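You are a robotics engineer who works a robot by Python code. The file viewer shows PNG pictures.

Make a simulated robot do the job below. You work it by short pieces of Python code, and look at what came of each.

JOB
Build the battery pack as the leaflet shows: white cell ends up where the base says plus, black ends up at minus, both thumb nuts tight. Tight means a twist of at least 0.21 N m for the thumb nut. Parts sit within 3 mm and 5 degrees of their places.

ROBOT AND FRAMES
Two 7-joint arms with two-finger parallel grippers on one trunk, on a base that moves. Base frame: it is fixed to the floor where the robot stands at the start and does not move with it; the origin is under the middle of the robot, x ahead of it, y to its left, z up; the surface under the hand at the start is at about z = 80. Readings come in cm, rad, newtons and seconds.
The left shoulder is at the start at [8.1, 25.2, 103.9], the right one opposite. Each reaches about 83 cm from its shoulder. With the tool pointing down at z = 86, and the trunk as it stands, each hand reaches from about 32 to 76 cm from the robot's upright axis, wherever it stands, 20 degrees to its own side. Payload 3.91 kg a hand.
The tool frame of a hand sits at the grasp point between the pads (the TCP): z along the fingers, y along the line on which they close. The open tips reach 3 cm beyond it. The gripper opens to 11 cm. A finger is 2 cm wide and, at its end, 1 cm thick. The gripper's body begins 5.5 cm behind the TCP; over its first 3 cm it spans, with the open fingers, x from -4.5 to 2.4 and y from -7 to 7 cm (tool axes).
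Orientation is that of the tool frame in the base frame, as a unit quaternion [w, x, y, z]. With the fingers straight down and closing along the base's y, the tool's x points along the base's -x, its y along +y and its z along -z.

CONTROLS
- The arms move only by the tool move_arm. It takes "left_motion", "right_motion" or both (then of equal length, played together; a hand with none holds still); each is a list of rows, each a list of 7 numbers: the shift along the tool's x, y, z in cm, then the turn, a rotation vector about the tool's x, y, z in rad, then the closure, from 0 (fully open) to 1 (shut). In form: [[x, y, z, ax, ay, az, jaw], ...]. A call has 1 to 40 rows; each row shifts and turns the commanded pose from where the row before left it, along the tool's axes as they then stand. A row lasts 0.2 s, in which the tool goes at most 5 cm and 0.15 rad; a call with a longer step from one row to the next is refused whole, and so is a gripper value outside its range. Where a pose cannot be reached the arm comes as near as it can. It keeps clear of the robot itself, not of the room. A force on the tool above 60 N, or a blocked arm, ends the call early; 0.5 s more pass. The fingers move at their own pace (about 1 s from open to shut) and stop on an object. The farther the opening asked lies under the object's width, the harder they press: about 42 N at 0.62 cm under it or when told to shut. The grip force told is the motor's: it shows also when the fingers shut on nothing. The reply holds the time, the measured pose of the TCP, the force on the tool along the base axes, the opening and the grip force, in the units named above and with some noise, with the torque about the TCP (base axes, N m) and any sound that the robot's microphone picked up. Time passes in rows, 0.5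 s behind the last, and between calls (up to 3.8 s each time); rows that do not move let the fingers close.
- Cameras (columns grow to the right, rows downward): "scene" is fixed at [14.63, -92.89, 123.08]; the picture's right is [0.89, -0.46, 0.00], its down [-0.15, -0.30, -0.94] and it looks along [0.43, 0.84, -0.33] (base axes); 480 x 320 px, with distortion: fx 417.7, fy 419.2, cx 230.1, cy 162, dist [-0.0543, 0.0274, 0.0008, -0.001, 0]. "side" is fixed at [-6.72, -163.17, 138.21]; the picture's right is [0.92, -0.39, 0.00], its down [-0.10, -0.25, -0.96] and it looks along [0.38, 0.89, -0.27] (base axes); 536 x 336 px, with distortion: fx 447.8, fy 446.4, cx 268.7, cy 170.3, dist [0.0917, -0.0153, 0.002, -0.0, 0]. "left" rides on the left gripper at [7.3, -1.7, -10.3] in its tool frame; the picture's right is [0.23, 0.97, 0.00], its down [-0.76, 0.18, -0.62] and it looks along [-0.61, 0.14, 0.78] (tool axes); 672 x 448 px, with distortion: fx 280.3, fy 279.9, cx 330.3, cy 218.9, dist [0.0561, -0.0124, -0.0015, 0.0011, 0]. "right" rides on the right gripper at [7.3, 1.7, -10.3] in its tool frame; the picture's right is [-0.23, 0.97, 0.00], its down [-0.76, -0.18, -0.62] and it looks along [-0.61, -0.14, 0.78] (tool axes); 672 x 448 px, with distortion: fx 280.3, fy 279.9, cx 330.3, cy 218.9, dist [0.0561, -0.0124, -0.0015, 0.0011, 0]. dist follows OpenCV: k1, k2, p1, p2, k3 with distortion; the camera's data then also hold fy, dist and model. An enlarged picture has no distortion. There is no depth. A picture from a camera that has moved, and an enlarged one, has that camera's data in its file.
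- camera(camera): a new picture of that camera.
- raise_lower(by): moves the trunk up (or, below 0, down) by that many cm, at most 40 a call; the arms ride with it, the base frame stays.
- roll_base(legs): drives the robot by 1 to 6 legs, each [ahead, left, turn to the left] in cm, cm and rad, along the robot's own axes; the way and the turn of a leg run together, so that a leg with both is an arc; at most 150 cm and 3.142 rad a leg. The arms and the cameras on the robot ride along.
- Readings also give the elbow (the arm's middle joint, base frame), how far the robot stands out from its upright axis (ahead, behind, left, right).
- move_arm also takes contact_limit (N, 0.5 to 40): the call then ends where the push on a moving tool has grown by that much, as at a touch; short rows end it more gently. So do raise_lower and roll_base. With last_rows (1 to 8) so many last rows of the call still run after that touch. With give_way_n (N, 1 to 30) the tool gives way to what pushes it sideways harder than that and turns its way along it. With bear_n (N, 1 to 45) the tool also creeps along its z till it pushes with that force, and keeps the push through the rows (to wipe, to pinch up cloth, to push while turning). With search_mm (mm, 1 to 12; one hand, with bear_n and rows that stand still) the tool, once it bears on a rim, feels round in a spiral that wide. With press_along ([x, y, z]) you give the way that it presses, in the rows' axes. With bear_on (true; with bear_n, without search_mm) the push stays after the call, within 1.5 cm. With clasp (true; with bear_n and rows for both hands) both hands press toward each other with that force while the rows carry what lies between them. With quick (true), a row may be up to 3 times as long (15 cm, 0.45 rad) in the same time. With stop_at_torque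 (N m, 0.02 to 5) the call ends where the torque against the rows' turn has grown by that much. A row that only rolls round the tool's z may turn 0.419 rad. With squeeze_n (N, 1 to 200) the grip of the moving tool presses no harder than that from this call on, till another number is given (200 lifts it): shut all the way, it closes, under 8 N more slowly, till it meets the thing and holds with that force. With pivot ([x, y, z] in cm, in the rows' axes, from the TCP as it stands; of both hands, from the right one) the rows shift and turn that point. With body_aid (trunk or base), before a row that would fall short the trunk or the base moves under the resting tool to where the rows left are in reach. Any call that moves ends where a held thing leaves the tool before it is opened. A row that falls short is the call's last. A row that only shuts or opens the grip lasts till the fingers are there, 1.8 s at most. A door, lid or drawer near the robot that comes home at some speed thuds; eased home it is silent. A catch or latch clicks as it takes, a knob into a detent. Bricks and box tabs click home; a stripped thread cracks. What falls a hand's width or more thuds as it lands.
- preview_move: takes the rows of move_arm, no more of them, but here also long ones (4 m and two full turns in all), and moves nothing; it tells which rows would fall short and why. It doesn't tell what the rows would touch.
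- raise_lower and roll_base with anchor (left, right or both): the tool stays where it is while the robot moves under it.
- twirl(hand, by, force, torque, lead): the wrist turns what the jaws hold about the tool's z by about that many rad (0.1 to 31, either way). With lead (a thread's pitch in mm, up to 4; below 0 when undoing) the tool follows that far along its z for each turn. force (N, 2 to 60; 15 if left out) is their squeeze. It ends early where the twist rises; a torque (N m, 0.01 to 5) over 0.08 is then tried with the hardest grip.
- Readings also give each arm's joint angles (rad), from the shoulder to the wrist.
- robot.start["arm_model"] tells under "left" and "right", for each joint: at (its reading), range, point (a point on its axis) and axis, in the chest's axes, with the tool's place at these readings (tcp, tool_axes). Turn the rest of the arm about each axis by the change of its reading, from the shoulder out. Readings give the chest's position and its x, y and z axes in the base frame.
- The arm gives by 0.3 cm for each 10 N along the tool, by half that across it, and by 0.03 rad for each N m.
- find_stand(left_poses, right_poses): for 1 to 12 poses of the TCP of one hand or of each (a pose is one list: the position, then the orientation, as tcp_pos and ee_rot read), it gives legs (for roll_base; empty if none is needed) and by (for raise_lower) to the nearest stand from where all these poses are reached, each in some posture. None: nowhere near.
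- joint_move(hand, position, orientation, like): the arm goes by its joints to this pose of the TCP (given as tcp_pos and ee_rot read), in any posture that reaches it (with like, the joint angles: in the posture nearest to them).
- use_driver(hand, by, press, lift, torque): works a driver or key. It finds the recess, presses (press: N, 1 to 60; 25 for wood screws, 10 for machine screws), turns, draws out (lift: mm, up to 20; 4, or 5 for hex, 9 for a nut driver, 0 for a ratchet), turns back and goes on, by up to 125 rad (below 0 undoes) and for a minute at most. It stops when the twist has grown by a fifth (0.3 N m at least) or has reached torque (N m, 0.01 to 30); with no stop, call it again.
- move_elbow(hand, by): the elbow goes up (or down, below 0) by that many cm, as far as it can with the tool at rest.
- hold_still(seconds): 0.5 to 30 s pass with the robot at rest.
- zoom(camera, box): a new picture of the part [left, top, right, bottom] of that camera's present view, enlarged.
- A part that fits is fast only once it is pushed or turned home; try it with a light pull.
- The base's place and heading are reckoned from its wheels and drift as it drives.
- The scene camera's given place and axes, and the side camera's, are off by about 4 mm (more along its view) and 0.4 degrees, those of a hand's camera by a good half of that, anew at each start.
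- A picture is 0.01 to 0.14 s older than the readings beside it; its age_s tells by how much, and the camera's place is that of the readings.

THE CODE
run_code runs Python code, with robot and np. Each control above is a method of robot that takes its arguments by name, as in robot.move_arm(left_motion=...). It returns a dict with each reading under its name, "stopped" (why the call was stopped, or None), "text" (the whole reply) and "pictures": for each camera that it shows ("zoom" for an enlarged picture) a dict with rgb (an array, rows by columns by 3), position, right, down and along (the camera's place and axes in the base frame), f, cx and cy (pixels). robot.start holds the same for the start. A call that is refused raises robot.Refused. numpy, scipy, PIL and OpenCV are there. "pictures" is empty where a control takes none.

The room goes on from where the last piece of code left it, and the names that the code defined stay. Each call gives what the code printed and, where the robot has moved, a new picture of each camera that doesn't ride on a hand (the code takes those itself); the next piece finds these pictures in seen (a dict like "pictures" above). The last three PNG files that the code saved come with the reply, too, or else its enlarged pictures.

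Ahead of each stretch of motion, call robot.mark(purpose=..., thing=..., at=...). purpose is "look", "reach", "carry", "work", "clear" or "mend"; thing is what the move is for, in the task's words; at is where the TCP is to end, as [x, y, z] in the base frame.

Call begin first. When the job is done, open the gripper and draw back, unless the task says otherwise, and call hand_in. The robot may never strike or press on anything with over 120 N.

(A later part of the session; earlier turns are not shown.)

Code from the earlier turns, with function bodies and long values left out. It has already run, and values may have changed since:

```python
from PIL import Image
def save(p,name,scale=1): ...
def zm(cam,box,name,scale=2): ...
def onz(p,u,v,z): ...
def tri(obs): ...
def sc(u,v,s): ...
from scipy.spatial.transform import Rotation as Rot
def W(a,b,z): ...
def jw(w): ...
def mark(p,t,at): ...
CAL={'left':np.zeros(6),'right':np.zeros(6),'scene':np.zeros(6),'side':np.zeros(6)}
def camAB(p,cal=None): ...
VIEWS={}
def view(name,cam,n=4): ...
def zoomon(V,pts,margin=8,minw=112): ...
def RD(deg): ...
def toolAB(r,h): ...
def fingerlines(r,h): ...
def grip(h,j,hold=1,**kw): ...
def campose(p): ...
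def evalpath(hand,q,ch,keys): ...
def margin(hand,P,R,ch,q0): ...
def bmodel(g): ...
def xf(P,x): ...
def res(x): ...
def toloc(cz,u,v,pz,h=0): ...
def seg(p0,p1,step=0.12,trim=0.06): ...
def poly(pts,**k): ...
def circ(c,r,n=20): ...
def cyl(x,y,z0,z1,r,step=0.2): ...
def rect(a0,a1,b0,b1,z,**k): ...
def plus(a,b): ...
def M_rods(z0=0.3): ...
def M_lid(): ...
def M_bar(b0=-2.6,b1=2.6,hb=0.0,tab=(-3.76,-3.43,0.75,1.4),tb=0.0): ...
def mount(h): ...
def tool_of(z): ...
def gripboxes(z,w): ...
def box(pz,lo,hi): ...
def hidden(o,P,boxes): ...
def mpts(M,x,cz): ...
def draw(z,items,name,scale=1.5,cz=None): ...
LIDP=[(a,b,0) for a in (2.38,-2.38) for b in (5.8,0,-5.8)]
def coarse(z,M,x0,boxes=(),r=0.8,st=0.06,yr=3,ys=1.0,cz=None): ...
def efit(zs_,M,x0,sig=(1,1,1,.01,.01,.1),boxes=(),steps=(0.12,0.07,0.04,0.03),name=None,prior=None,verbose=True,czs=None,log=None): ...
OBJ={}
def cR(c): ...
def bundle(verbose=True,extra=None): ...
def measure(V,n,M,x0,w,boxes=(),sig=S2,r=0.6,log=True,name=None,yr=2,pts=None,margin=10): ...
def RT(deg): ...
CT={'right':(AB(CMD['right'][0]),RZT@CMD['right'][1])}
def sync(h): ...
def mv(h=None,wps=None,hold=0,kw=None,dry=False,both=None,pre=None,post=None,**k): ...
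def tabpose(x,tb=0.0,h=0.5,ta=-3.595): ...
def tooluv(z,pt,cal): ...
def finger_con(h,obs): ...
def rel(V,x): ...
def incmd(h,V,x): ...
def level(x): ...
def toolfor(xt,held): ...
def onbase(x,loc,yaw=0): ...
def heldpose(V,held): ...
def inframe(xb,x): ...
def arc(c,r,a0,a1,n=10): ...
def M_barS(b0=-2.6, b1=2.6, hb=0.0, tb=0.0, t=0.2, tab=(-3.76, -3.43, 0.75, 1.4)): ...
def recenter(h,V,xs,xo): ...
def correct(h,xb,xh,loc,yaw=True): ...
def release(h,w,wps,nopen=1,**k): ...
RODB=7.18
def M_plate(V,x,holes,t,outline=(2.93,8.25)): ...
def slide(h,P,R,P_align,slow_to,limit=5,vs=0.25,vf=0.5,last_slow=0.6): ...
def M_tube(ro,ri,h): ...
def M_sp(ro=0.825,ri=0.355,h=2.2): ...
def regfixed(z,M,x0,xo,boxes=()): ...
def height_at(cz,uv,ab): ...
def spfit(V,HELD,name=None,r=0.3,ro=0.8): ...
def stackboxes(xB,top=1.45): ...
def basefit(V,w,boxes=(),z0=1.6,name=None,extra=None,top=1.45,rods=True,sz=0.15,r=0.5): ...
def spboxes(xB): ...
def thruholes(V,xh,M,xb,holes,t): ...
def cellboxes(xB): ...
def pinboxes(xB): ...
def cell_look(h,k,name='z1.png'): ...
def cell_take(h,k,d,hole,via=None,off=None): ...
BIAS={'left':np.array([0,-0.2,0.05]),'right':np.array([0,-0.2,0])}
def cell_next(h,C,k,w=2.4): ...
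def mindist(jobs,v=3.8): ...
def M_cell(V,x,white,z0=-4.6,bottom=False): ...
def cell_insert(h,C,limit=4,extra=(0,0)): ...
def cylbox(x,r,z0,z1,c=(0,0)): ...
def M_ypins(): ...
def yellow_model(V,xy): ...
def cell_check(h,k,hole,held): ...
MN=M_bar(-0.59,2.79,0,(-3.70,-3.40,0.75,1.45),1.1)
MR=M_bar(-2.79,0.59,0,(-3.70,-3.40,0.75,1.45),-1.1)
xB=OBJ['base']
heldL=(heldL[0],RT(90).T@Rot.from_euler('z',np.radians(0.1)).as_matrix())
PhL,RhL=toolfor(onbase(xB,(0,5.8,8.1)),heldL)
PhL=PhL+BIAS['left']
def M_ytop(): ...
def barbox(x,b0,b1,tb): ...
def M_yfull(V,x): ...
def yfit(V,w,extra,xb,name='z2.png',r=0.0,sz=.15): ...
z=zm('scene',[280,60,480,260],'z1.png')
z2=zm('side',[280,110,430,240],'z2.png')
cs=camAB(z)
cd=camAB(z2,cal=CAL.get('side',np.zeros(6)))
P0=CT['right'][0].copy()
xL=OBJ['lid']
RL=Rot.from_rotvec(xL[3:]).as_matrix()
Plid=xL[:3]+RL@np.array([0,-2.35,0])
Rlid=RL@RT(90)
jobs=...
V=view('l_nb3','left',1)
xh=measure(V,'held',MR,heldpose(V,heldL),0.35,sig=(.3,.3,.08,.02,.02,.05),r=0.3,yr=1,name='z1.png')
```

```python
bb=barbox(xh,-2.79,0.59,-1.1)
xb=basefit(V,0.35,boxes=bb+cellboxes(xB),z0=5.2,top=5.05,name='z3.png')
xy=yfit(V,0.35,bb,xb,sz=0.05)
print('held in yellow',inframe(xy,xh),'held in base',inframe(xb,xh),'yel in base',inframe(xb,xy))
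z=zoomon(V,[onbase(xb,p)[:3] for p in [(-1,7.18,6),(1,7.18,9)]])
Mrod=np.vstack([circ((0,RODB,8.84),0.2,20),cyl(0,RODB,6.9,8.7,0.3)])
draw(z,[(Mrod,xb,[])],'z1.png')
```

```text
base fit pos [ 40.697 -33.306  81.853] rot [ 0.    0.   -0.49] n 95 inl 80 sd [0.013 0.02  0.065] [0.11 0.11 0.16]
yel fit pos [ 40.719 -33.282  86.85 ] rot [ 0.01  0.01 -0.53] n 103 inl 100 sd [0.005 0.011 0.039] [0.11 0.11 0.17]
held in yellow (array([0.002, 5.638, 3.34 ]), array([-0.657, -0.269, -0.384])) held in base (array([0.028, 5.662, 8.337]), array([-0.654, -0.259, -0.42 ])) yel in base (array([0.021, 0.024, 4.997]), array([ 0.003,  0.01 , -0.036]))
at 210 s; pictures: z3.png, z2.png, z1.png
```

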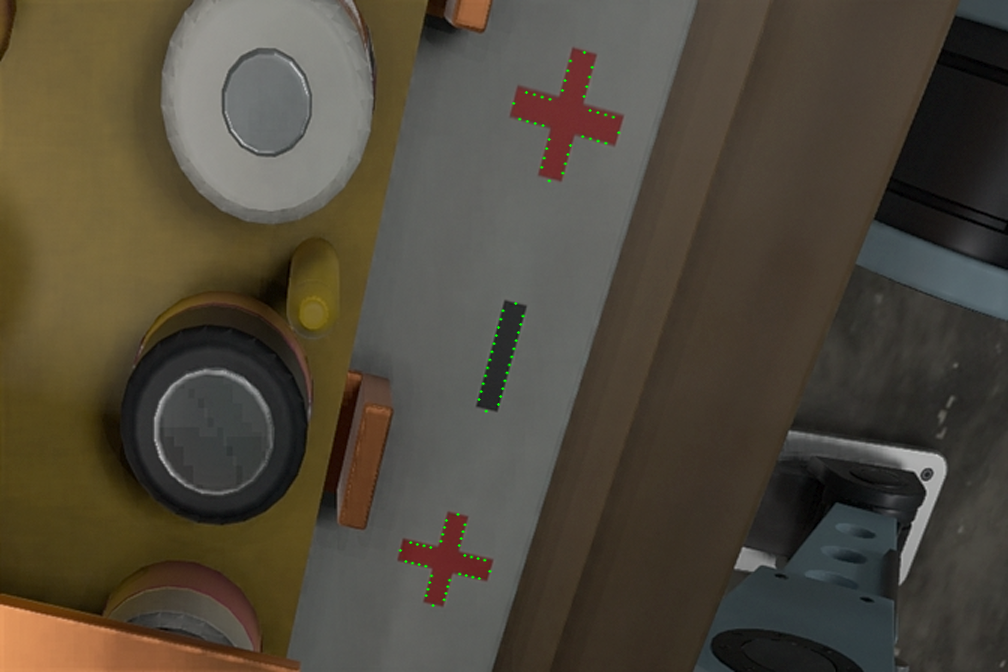

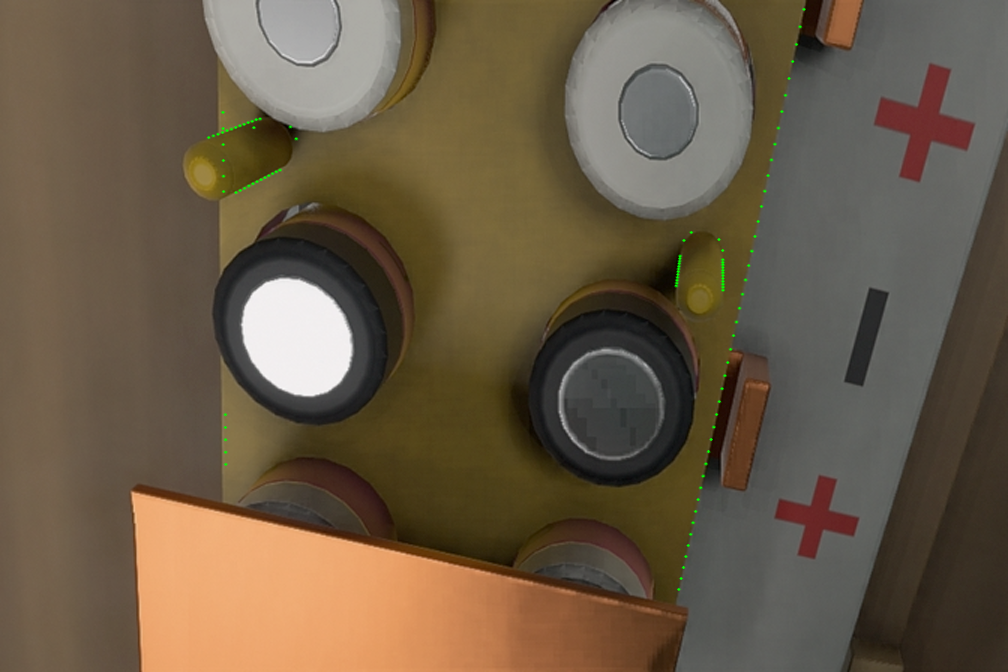

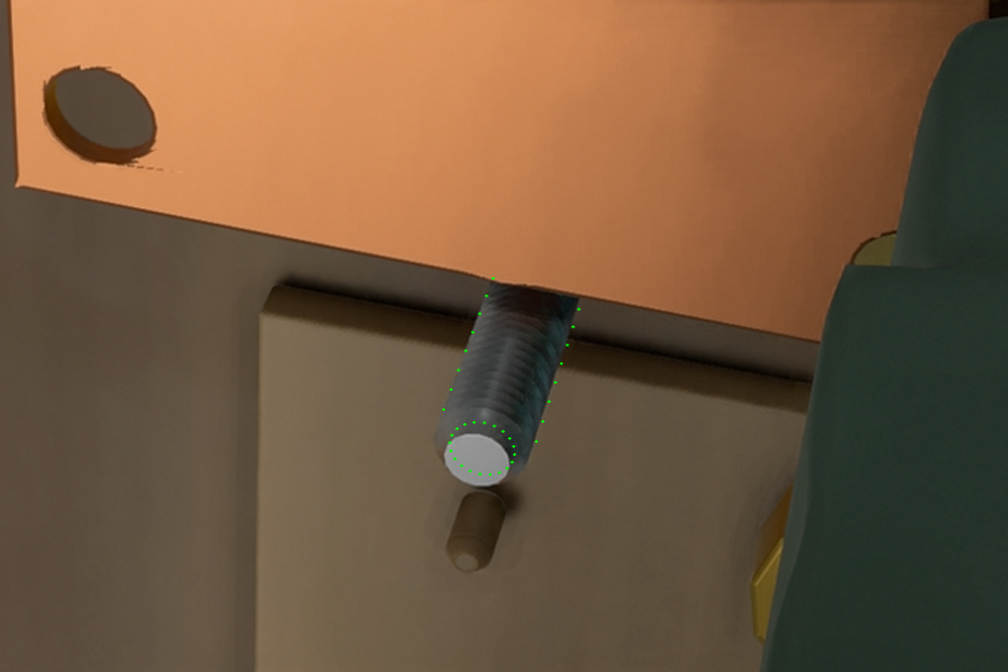

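```python
for (a,b) in ((1.7,1.4),(-1.7,1.4)):
    x0=onbase(xb,(a,b,6.65)); xx=measure(V,'c',circ((0,0,0),0.9,48),x0,0.35,sig=(.3,.3,.5,.001,.001,.001),r=0,log=False); print((a,b),inframe(xb,xx)[0])
P,R=correct('left',xy,xh,(0,5.82,2.05)); Pa=P.copy(); Pa[2]=CT['left'][0][2]-0.4
print(P-CT['left'][0])
mark('carry','top bar with red tab',W(*P))
r=slide('left',P,R,Pa,P[2],limit=3,vf=0.3)
V=view('l_nb4','left',1)
xh=measure(V,'held',MR,heldpose(V,heldL),0.35,sig=(.3,.3,.08,.02,.02,.05),r=0.3,yr=1,name='z1.png')
bb=barbox(xh,-2.79,0.59,-1.1)
xb=basefit(V,0.35,boxes=bb+cellboxes(xB),z0=5.2,top=5.05)
xy=yfit(V,0.35,bb,xb,sz=0.05,name=None)
print('held in yellow',inframe(xy,xh),rel(V,xh)[0])
```

```text
fit pos [ 42.344 -31.907  88.696] rot [ 0.    0.   -0.49] n 48 inl 48 sd [0.023 0.025 0.088] [0.06 0.06 0.06]
(1.7, 1.4) [1.635 1.413 6.844]
 fit pos [ 39.037 -31.962  88.697] rot [ 0.    0.   -0.49] n 48 inl 48 sd [0.008 0.025 0.088] [0.06 0.06 0.06]
(-1.7, 1.4) [-1.672  1.33   6.844]
[ 0.007  0.159 -1.29 ]
t=211.8 stopped=None
 left ab=[ 37.129 -28.729  92.29 ] yaw=89.66 tilt(a,b)=[-0.16  0.02] F=[-0.6 -0.1 -1.3] M=[ 0.02 -0.01 -0.02] open=0.25 grip=41.5 elbow=[ 42.5   1.7 111.6] q=[ 2.39  0.07 -1.54  1.92 -1.34  1.53  0.26] 
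 left joints allow a turn about the tool's z of: [3.316, -2.967]
held fit pos [ 40.662 -27.432  88.796] rot [-0.68 -0.23 -0.46] n 147 inl 142 sd [0.011 0.02  0.035] [0.35 0.53 0.26]
base fit pos [ 40.59  -33.332  81.803] rot [ 0.    0.01 -0.57] n 103 inl 83 sd [0.012 0.016 0.057] [0.11 0.11 0.14]
yel fit pos [ 40.61  -33.264  86.807] rot [-0.    0.   -0.54] n 133 inl 124 sd [0.005 0.01  0.022] [0.1  0.11 0.12]
held in yellow (array([-0.003,  5.832,  1.989]), array([-0.677, -0.24 ,  0.085])) [-1.118 -3.586  3.476]
at 212 s; pictures: scene, side, z1.png
```

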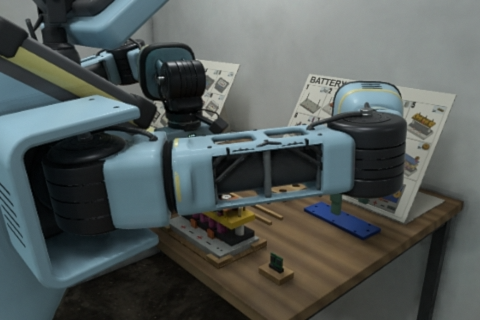

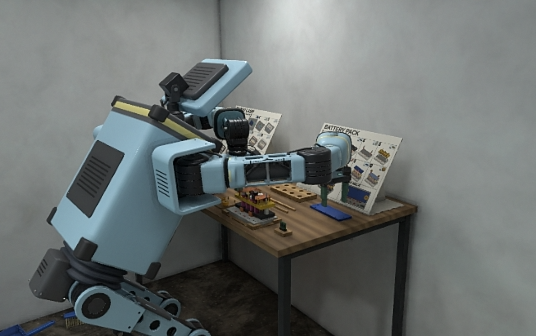

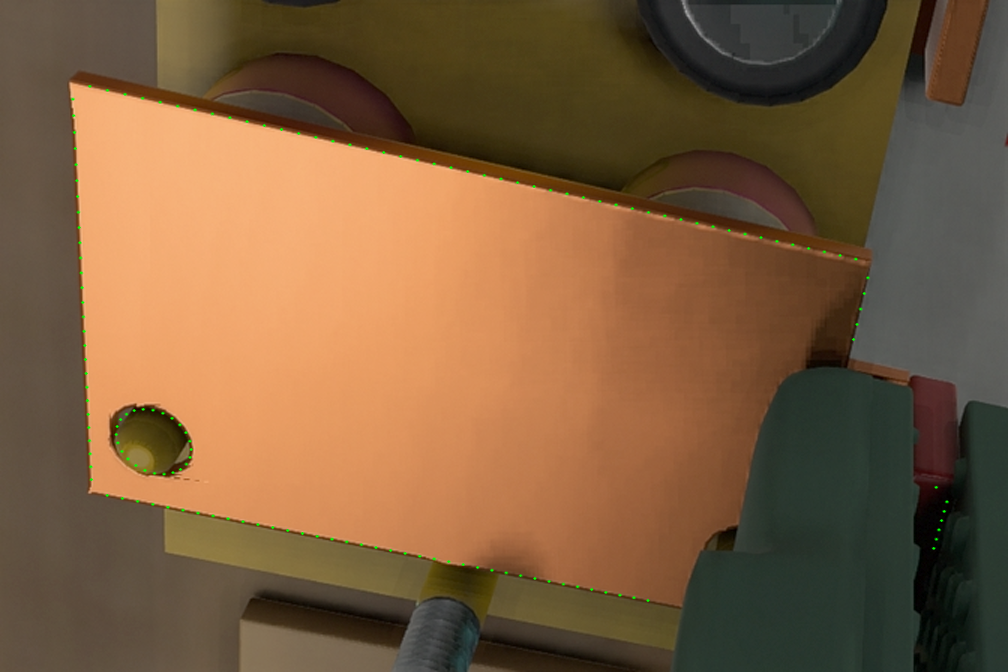

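```python
Vb=VIEWS['l_B0k']; save(Vb,'z1.png',2)
fh=np.array([55.0,-8.0,81.45]); bh=np.array([59.6,-8.9,80.55]); ex=(bh-fh)/np.linalg.norm(bh-fh); ey=np.cross([0,0,1],ex); ey/=np.linalg.norm(ey); ez=np.cross(ex,ey)
xw=np.r_[(fh+bh)/2,Rot.from_matrix(np.c_[ex,ey,ez]).as_rotvec()]
draw(Vb,[(M_bar(),xw,[])],'z2.png',scale=2)
z=zm('scene',[130,130,290,240],'z3.png')
```

```text
at 212 s; pictures: z1.png, z2.png, z3.png
```

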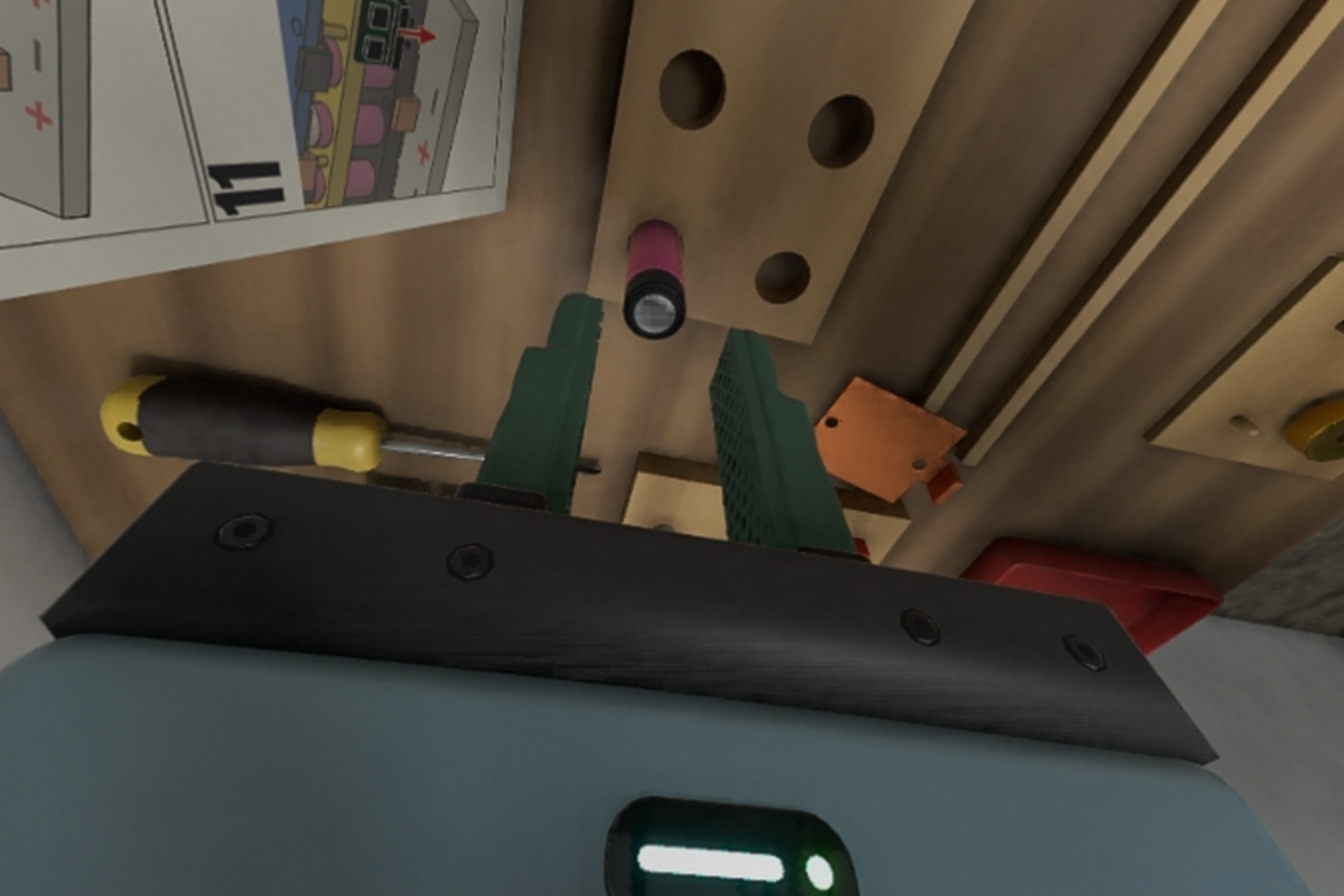

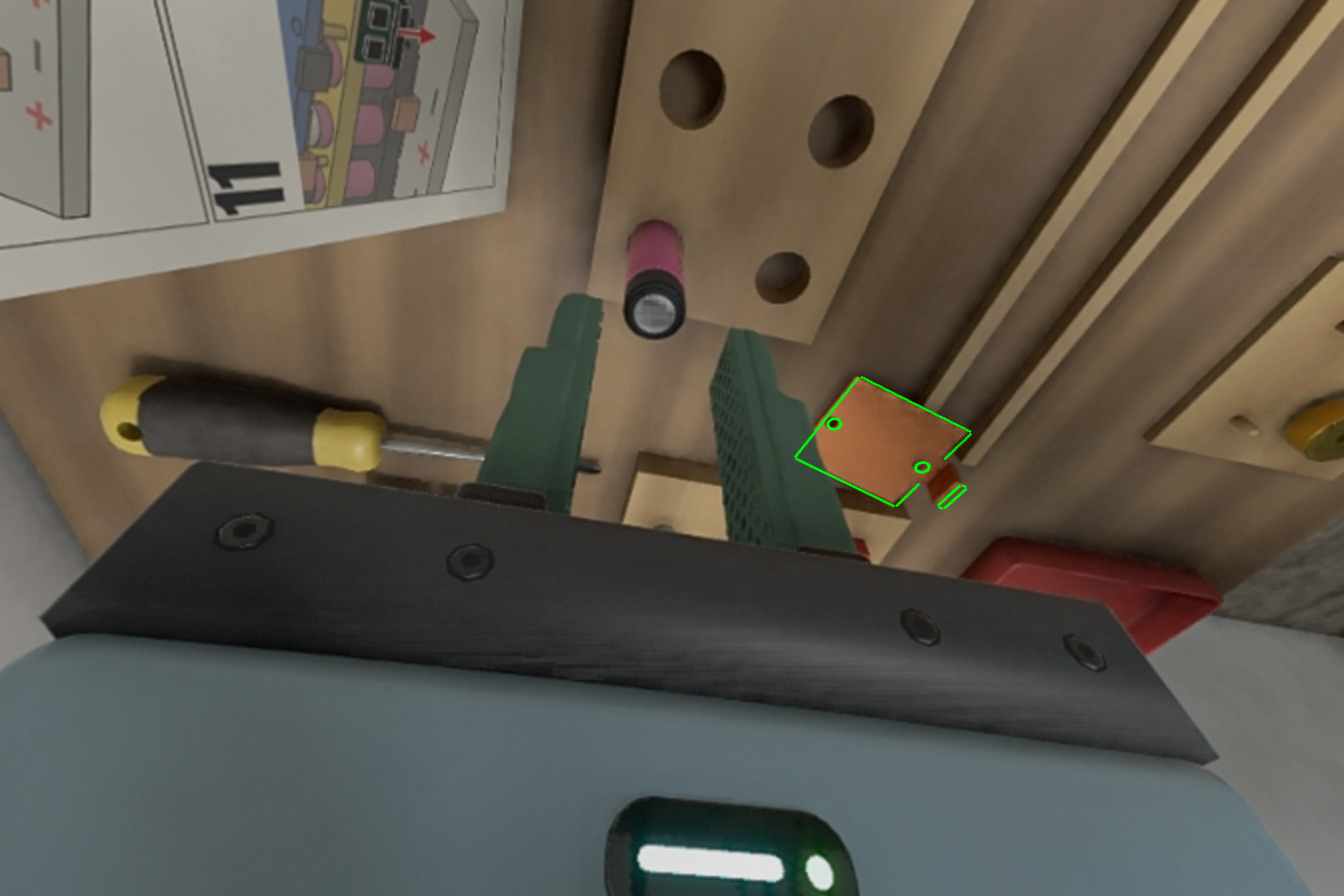

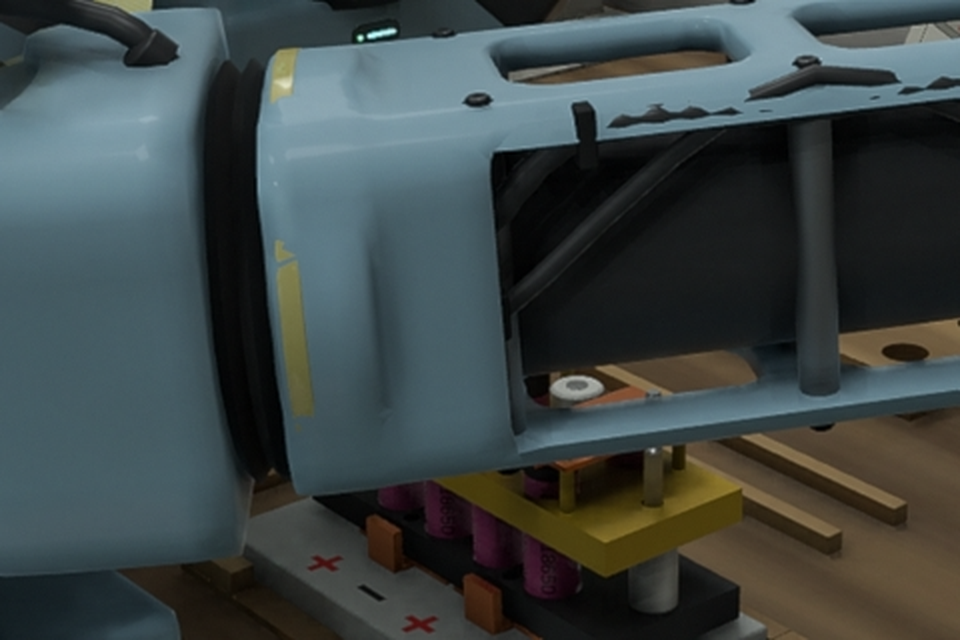

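```python
xw2=efit(Vb,M_bar(),xw,(.5,.5,.3,.1,.1,.1),gripboxes(Vb,3.6),steps=(0.3,0.2,0.1,0.06))
Pg,Rg=tabpose(xw2); nz=Rot.from_rotvec(xw2[3:]).as_matrix()[:,2]; Ph=Pg+3.3*nz+[0,0,-0.1]
print(Pg,Ph,nz)
P0=CT['left'][0].copy()
wps=[(P0+[0,0,3.5],None,None),((48,-15,96),Rg,jw(2.2)),(Ph+3.5*nz,None,None),(Ph,None,None)]
mv('left',wps,v=3.6,dry=True)
```

```text
fit pos [57.319 -8.338 80.726] rot [ -0.71  10.76 -10.74] n 179 inl 95 sd [0.055 0.051 0.08 ] [0.4  0.45 0.18]
[54.503 -7.687 84.827] [55.12  -7.704 87.969] [ 0.187 -0.005  0.982]
12 every row is in reach
at 212 s; pictures: scene, side
```

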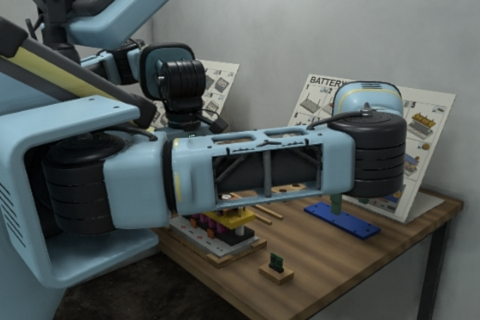

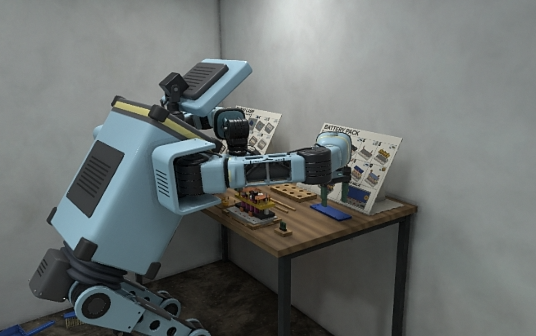

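```python
mark('reach','wide top bar',W(*Ph))
r=release('left',1.3,wps,v=3.6)
V=view('l_w1','left',1)
xw3=measure(V,'wbar',M_bar(),xw2,2.2,sig=(1,1,.3,.06,.06,.1),r=0.5,yr=2,name='z1.png')
xc=incmd('left',V,xw3); Pg,Rg=tabpose(xc); print(Pg-CT['left'][0],np.degrees(Rot.from_matrix(Rg@CT['left'][1].T).as_rotvec()))
save(V,'z2.png',2)
```

```text
t=215.0 stopped=None
 left ab=[54.892 -7.757 88.22 ] yaw=79.56 tilt(a,b)=[-10.5    0.62] F=[-0.5  0.8  0.6] M=[-0.   -0.02  0.01] open=2.17 grip=0.1 elbow=[ 40.1  16.7 105.7] q=[ 2.21  0.53 -1.56  1.57 -1.37  1.71 -0.72] 
 left joints allow a turn about the tool's z of: [2.269, -3.84]
wbar fit pos [57.186 -8.21  80.797] rot [ -0.98  11.52 -10.43] n 214 inl 198 sd [0.004 0.013 0.036] [0.27 0.44 0.16]
[-0.501  0.139 -3.368] [-0.483  0.715  0.21 ]
at 215 s; pictures: scene, side, z1.png, z2.png
```

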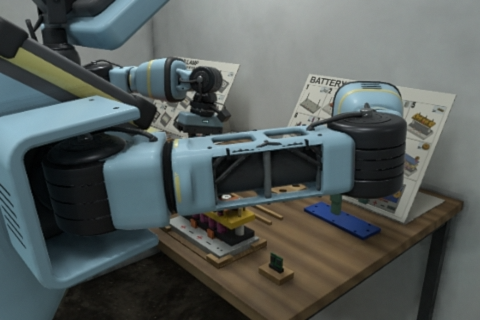

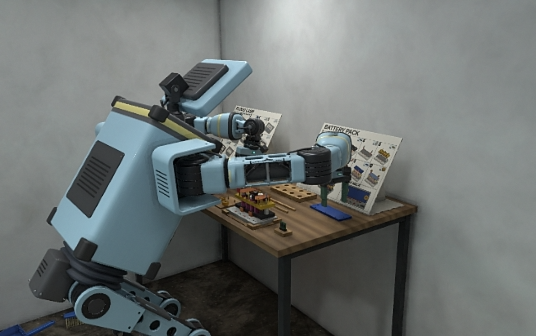

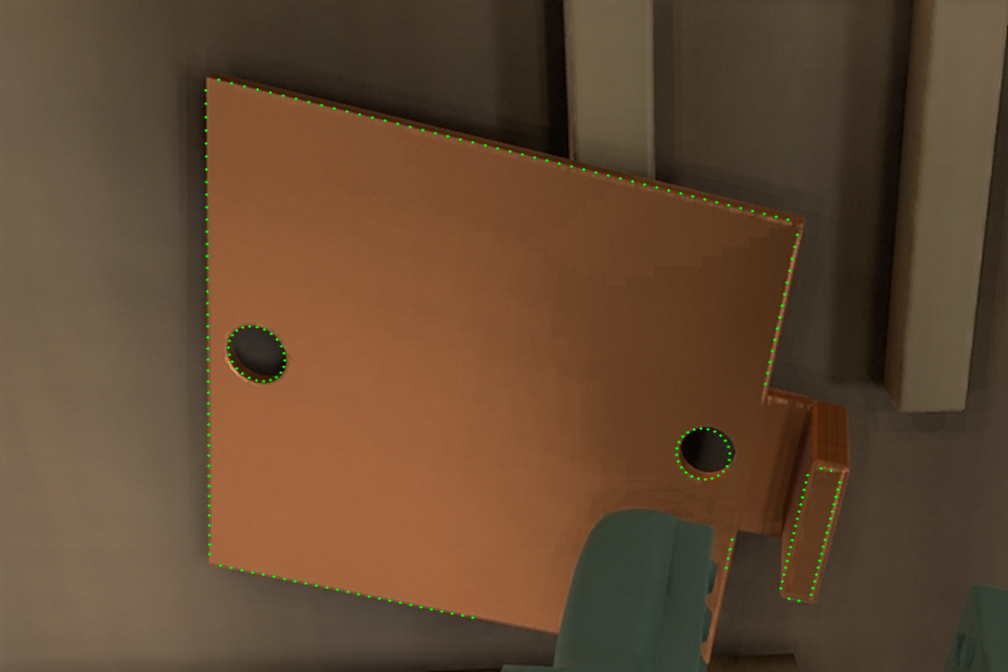

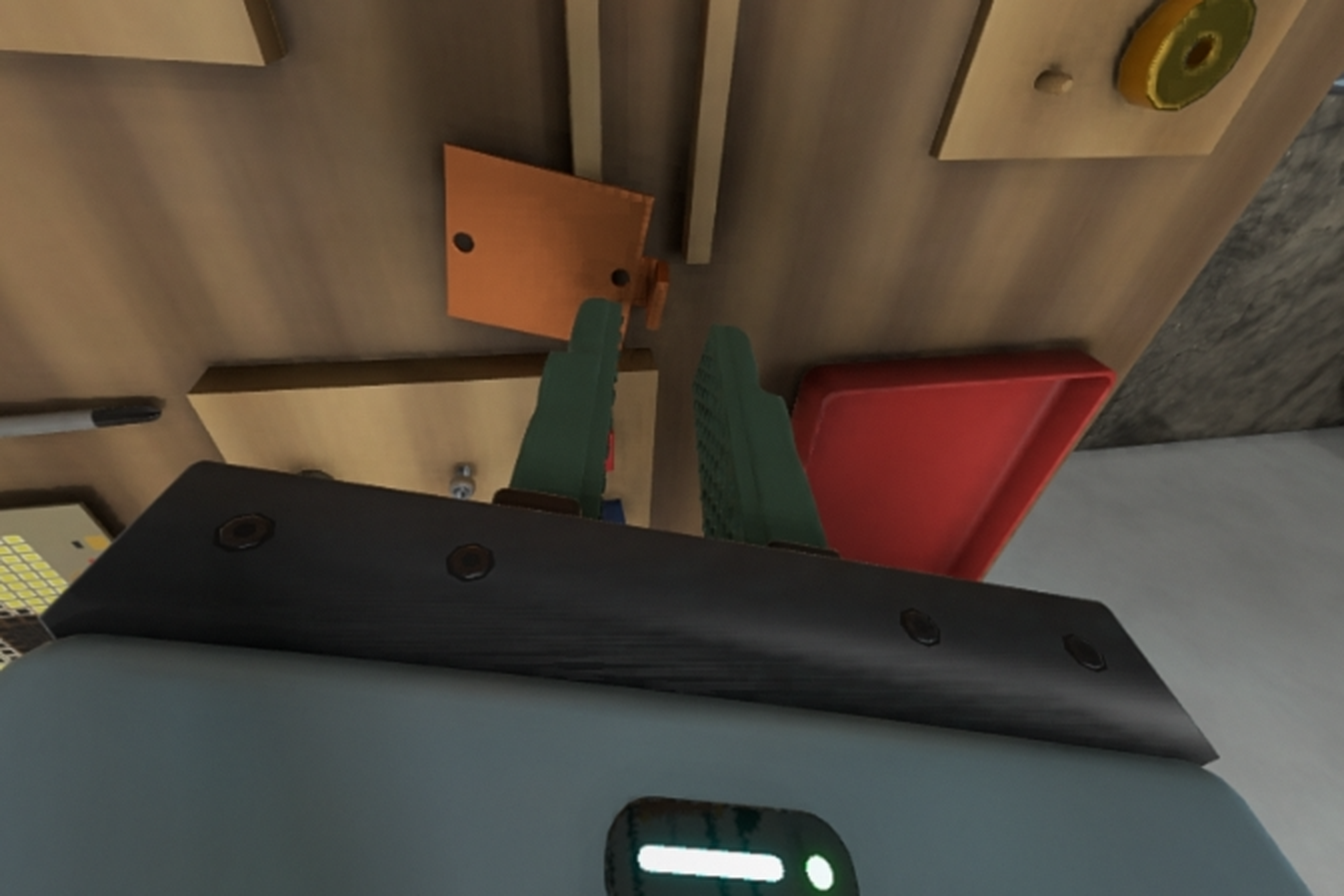

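```python
VR=view('r_lid1','right',1); save(VR,'z2.png',2)
LH=[(a,b,0.29) for a,b,_ in LIDP]+[(0,RODB,0.345),(0,-RODB,0.345)]
def M_lidfull(V,x,t=0.8):
    o=Rot.from_rotvec(x[3:6]).inv().apply(camAB(V)['position']-x[:3]); L=[M_plate(V,x,LH,t)]
    if o[0]<-3.5: L.append(seg((-2.93,-8.25,-t),(-2.93,8.25,-t),0.3))
    if o[1]<-8.9: L.append(seg((-2.93,-8.25,-t),(2.93,-8.25,-t),0.2))
    return np.vstack(L)
xLd=measure(VR,'lid',M_lidfull(VR,OBJ['lid']),OBJ['lid'],8.0,sig=(1,1,.3,.005,.005,.1),r=0.5,yr=2,name='z1.png')
print(incmd('right',VR,xLd),CT['right'][0])
```

```text
lid fit pos [ 64.935 -46.55   80.727] rot [-0.43 -0.08 -5.01] n 260 inl 198 sd [0.005 0.006 0.016] [0.15 0.22 0.05]
[ 65.016 -46.655  80.705  -0.003   0.001  -0.088] [ 64.648 -48.914  87.   ]
at 215 s; pictures: z2.png, z1.png
```

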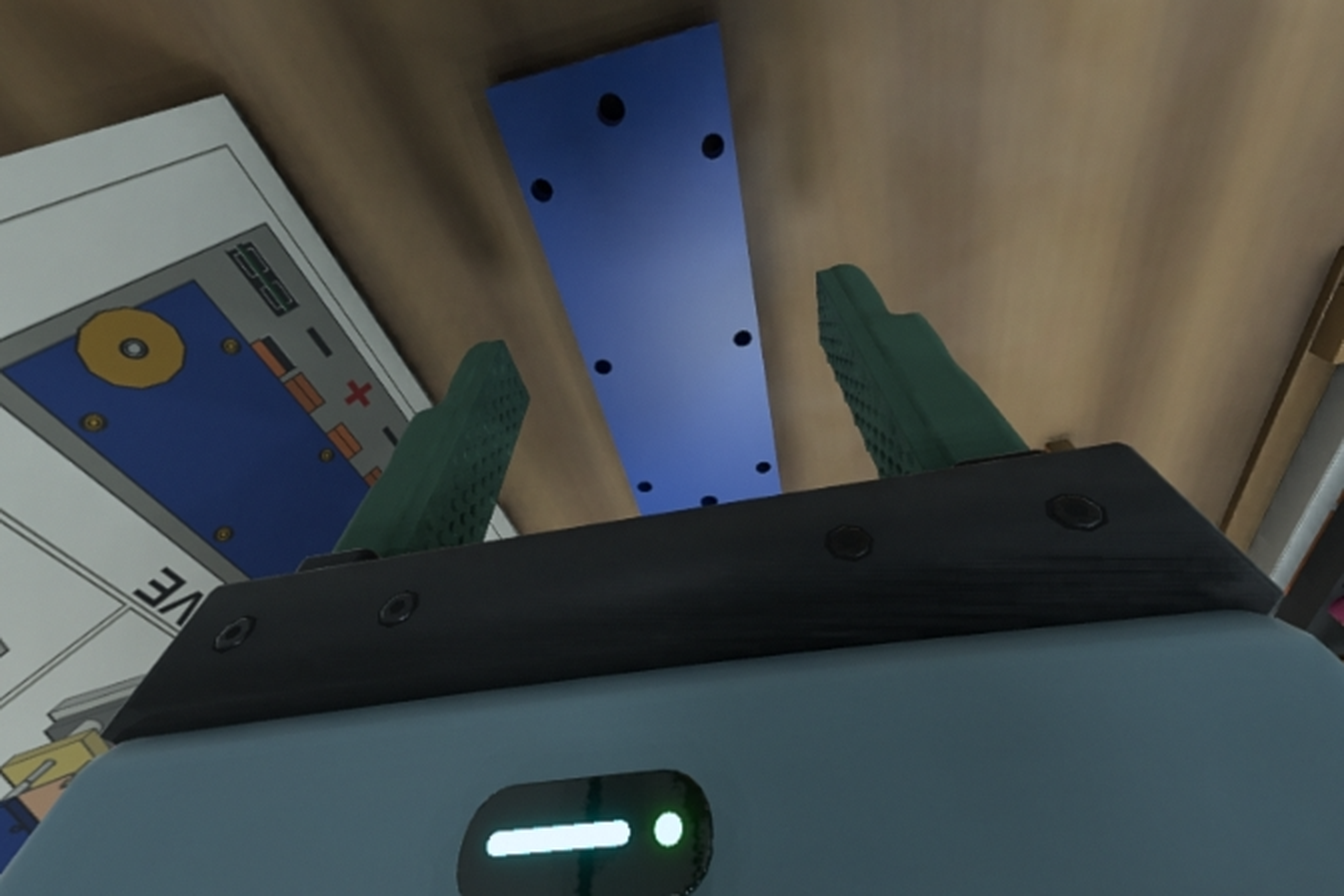

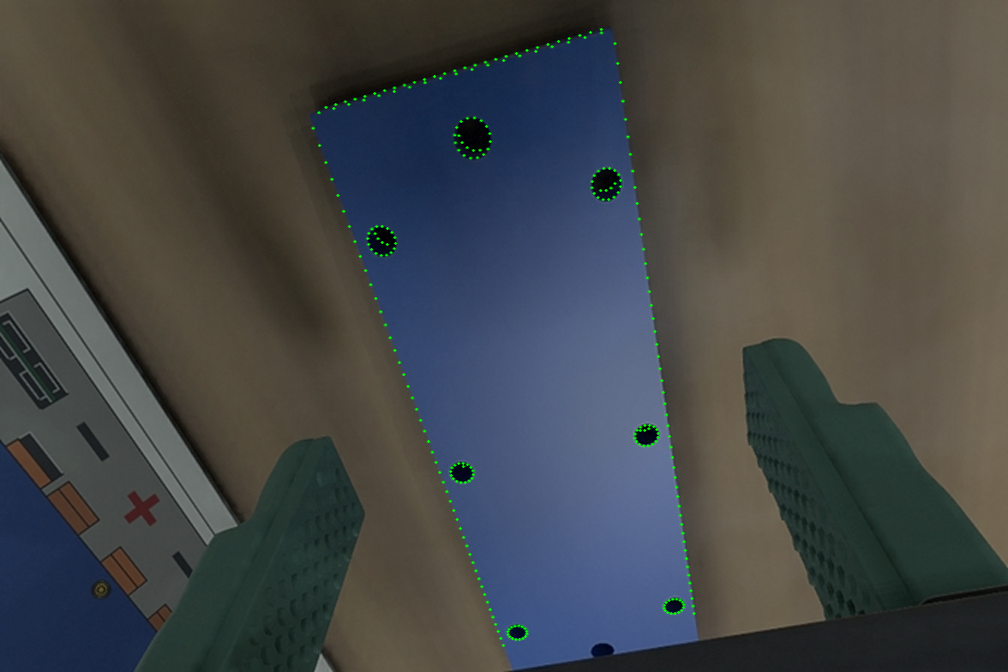

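```python
xc=incmd('right',VR,xLd); xc=level(xc); RL=Rot.from_rotvec(xc[3:]).as_matrix()
Pl_=xc[:3]+RL@np.array([0,-2.35,2.42]); Rl_=RL@RT(90)
print(Pl_,Pg)
mark('reach','wide top bar and lid',W(*Pg))
r=mv(both={'left':[(Pg,Rg,None)],'right':[(Pl_,Rl_,jw(7.2))]},v=1.3,hold=1,post=1.0)
VL2=view('l_w2','left',1); VR2=view('r_lid2','right',1)
xw4=measure(VL2,'wbar',M_bar(),xw3,0.35,sig=(1,1,.15,.03,.03,.1),r=0.4,yr=2,name='z1.png')
xL2=measure(VR2,'lid',M_lidfull(VR2,xLd),xLd,5.86,sig=(1,1,.3,.02,.02,.1),r=0.4,yr=1,name='z2.png')
heldL=rel(VL2,xw4); heldR=rel(VR2,xL2)
for hd in (heldL,heldR): print(hd[0],np.degrees(Rot.from_matrix(RT(90)@hd[1]).as_rotvec()))
```

```text
[ 64.809 -48.996  83.125] [54.619 -7.565 84.601]
t=217.2 stopped=None
 left ab=[54.525 -7.569 84.77 ] yaw=79.49 tilt(a,b)=[-11.07  -0.15] F=[ 0.9  0.5 -0.1] M=[ 0.06 -0.04  0.04] open=0.28 grip=41.8 elbow=[ 39.6  17.1 103.9] q=[ 2.15  0.55 -1.58  1.59 -1.4   1.66 -0.72]
 right ab=[ 64.698 -48.989  83.08 ] yaw=85.03 tilt(a,b)=[-0.03 -0.16] F=[ 0.2 -0.5 -1. ] M=[0.   0.   0.01] open=5.77 grip=41.9 elbow=[ 38.9 -66.  103.8] q=[ 2.17  0.66 -1.64  1.34  1.59 -1.51 -0.8 ] 
 left joints allow a turn about the tool's z of: [2.269, -4.014] | right joints allow a turn about the tool's z of: [3.84, -2.094]
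wbar fit pos [57.256 -8.437 80.766] rot [ -1.49  10.62 -10.75] n 173 inl 173 sd [0.006 0.012 0.028] [0.24 0.42 0.17]
lid fit pos [ 64.754 -46.568  80.698] rot [-0.6   0.05 -4.92] n 193 inl 169 sd [0.007 0.005 0.017] [0.24 0.34 0.07]
[ 0.062 -3.613  3.49 ] [-0.117 -0.643 -0.137]
[-2.427  0.024  2.451] [-0.351  0.058 -0.071]
at 217 s; pictures: scene, side, z1.png, z2.png
```

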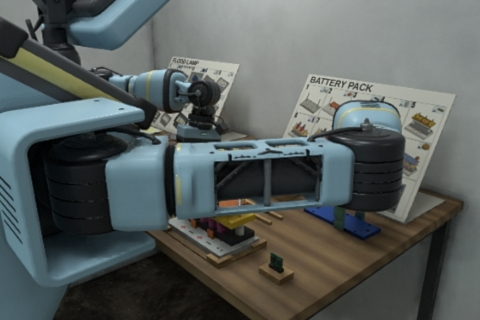

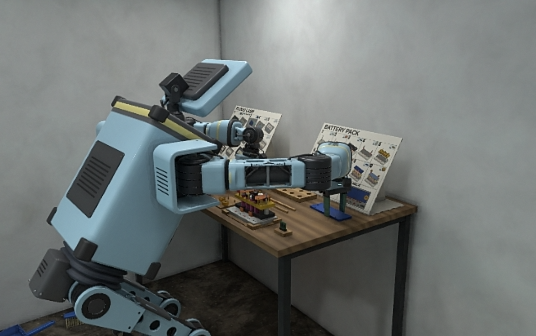

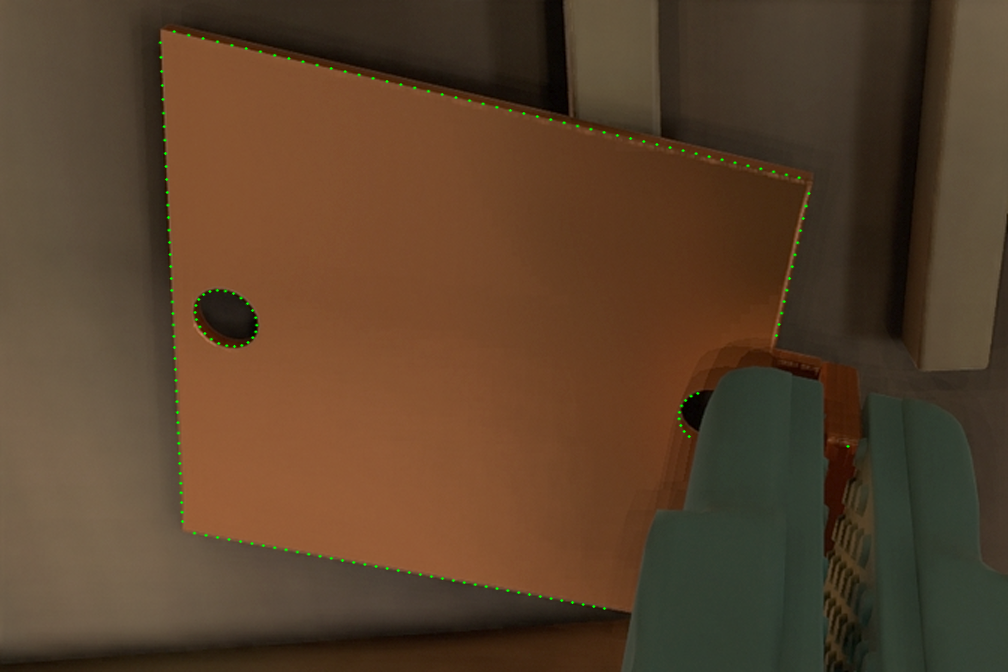

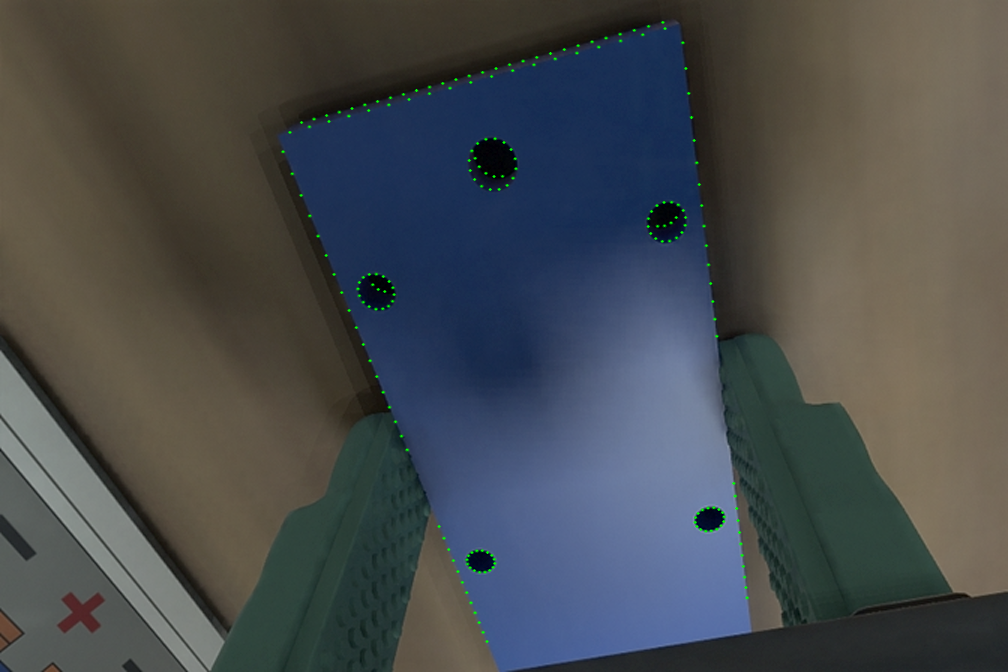

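```python
heldL=(heldL[0],RT(90).T@Rot.from_euler('xyz',np.radians([0,-0.3,-0.1])).as_matrix())
PhL,RhL=toolfor(onbase(xB,(0,0,8.0)),heldL); PhL=PhL+BIAS['left']+[0,0.1,-0.1]
P0=CT['left'][0]
wps=[(P0+[0.3,0,4.5],None,None),((49.5,-22,96.3),RhL,None),(PhL+[0.8,0.3,3.0],None,None),(PhL,None,None)]
print(PhL); mv('left',wps,v=3.6,dry=True)
mark('carry','wide top bar',W(*PhL))
r=mv('left',wps,v=3.6,hold=1)
V=view('l_w3','left',1)
xh=measure(V,'held',M_bar(),heldpose(V,heldL),0.35,sig=(.3,.3,.08,.02,.02,.05),r=0.3,yr=1,name='z1.png')
print(rel(V,xh)[0])
Image.fromarray(V['rgb']).save('z3.png')
```

```text
[ 37.201 -33.304  93.106]
13 every row is in reach
t=220.2 stopped=None
 left ab=[ 36.956 -33.389  93.39 ] yaw=89.50 tilt(a,b)=[-0.34 -0.12] F=[ 0.6 -0.5  0. ] M=[0.02 0.03 0.02] open=0.28 grip=42.4 elbow=[ 42.3  -3.  111.5] q=[ 2.39 -0.07 -1.51  1.77 -1.33  1.57  0.25] 
 left joints allow a turn about the tool's z of: [3.142, -2.967]
held fit pos [ 40.598 -33.491  89.688] rot [-0.51 -0.02 -0.74] n 171 inl 152 sd [0.008 0.013 0.027] [0.25 0.44 0.17]
[ 0.034 -3.583  3.565]
at 220 s; pictures: scene, side, z1.png, z3.png
```

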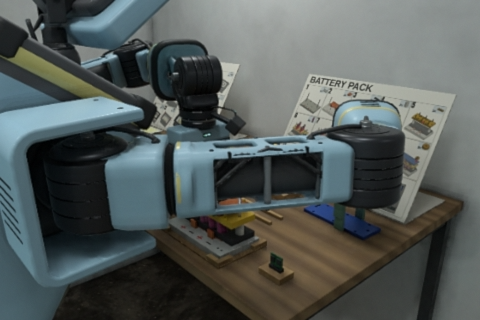

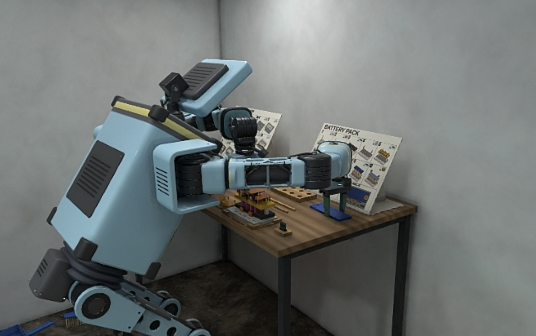

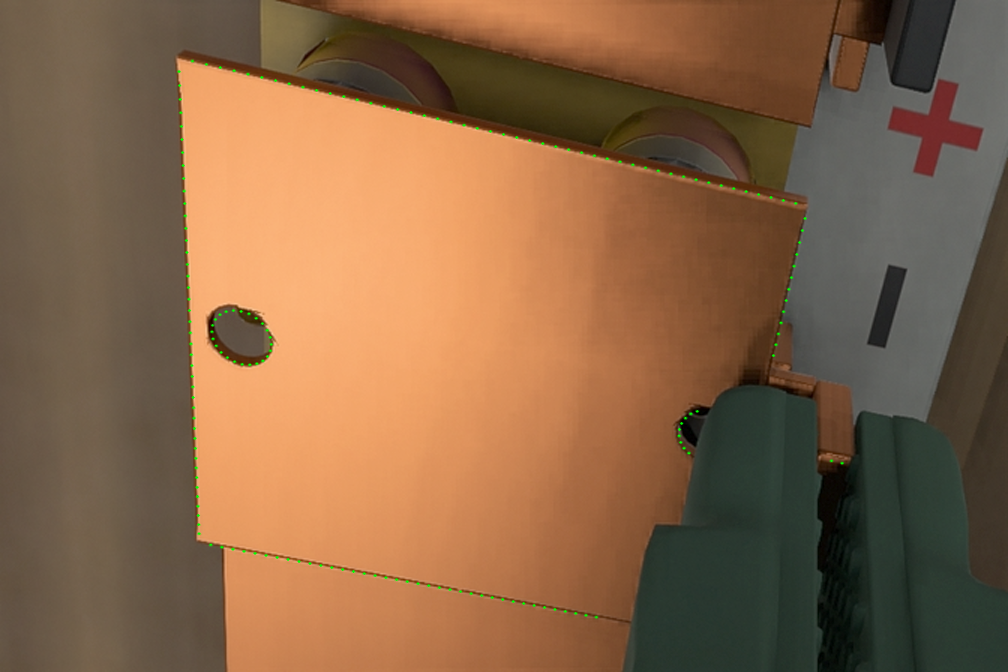

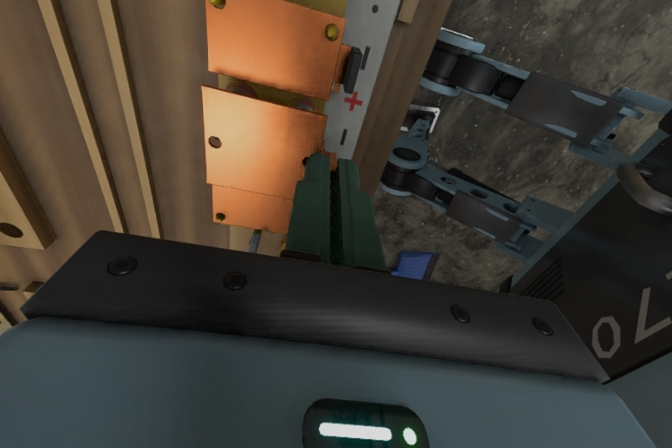

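```python
xh2=measure(V,'held',M_bar(),heldpose(V,heldL),0.35,sig=(.3,.3,.015,.02,.02,.05),r=0,yr=1); print(rel(V,xh2)[0])
bb=barbox(xh,-2.6,2.6,0)+barbox(onbase(xB,(0,-5.8,6.9)),-0.59,2.79,1.1)+barbox(onbase(xB,(0,5.8,6.9)),-2.79,0.59,-1.1)
xb=basefit(V,0.35,boxes=bb+cellboxes(xB),z0=7.2,top=5.05,rods=False)
xk=measure(V,'nbk',MN,onbase(xb,(0,-5.8,6.9)),0.35,boxes=barbox(xh,-2.6,2.6,0),sig=(.3,.3,.1,.01,.01,.05),r=0,name='z1.png')
xrd=measure(V,'nbr',MR,onbase(xb,(0,5.8,6.9)),0.35,boxes=barbox(xh,-2.6,2.6,0),sig=(.3,.3,.05,.01,.01,.02),r=0,name='z2.png')
print('black bar in base',inframe(xb,xk),'red',inframe(xb,xrd))
print('held in base',inframe(xb,xh),inframe(xb,xh2))
z=zoomon(V,[onbase(xb,p)[:3] for p in [(-2.9,-6.2,7),(2.9,-6.2,7),(0,-5.4,7)]])
Mt=np.vstack([circ((a,b,7.3),0.11,16) for a,b,_ in LIDP])
draw(z,[(Mt,xb,[])],'z3.png')
```

```text
held fit pos [ 40.575 -33.522  89.757] rot [-0.95 -0.01 -0.77] n 169 inl 145 sd [0.01  0.008 0.014] [0.22 0.48 0.2 ]
[ 0.066 -3.561  3.497]
base fit pos [ 40.709 -33.518  81.686] rot [-0.   -0.01 -0.58] n 86 inl 75 sd [0.013 0.021 0.074] [0.11 0.11 0.11]
nbk fit pos [ 40.609 -39.221  88.448] rot [-0.35 -0.05 -0.45] n 169 inl 157 sd [0.006 0.007 0.03 ] [0.44 0.36 0.15]
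nbr fit pos [ 40.757 -27.721  88.585] rot [-0.05 -0.03 -0.62] n 82 inl 76 sd [0.018 0.045 0.049] [0.54 0.43 0.38]
black bar in base (array([-0.042, -5.705,  6.762]), array([-0.35 , -0.043,  0.132])) red (array([-0.011,  5.797,  6.899]), array([-0.047, -0.025, -0.044]))
held in base (array([-0.111,  0.025,  8.002]), array([-0.508, -0.015, -0.156])) (array([-0.133, -0.006,  8.071]), array([-0.954, -0.005, -0.19 ]))
at 220 s; pictures: z1.png, z2.png, z3.png
```

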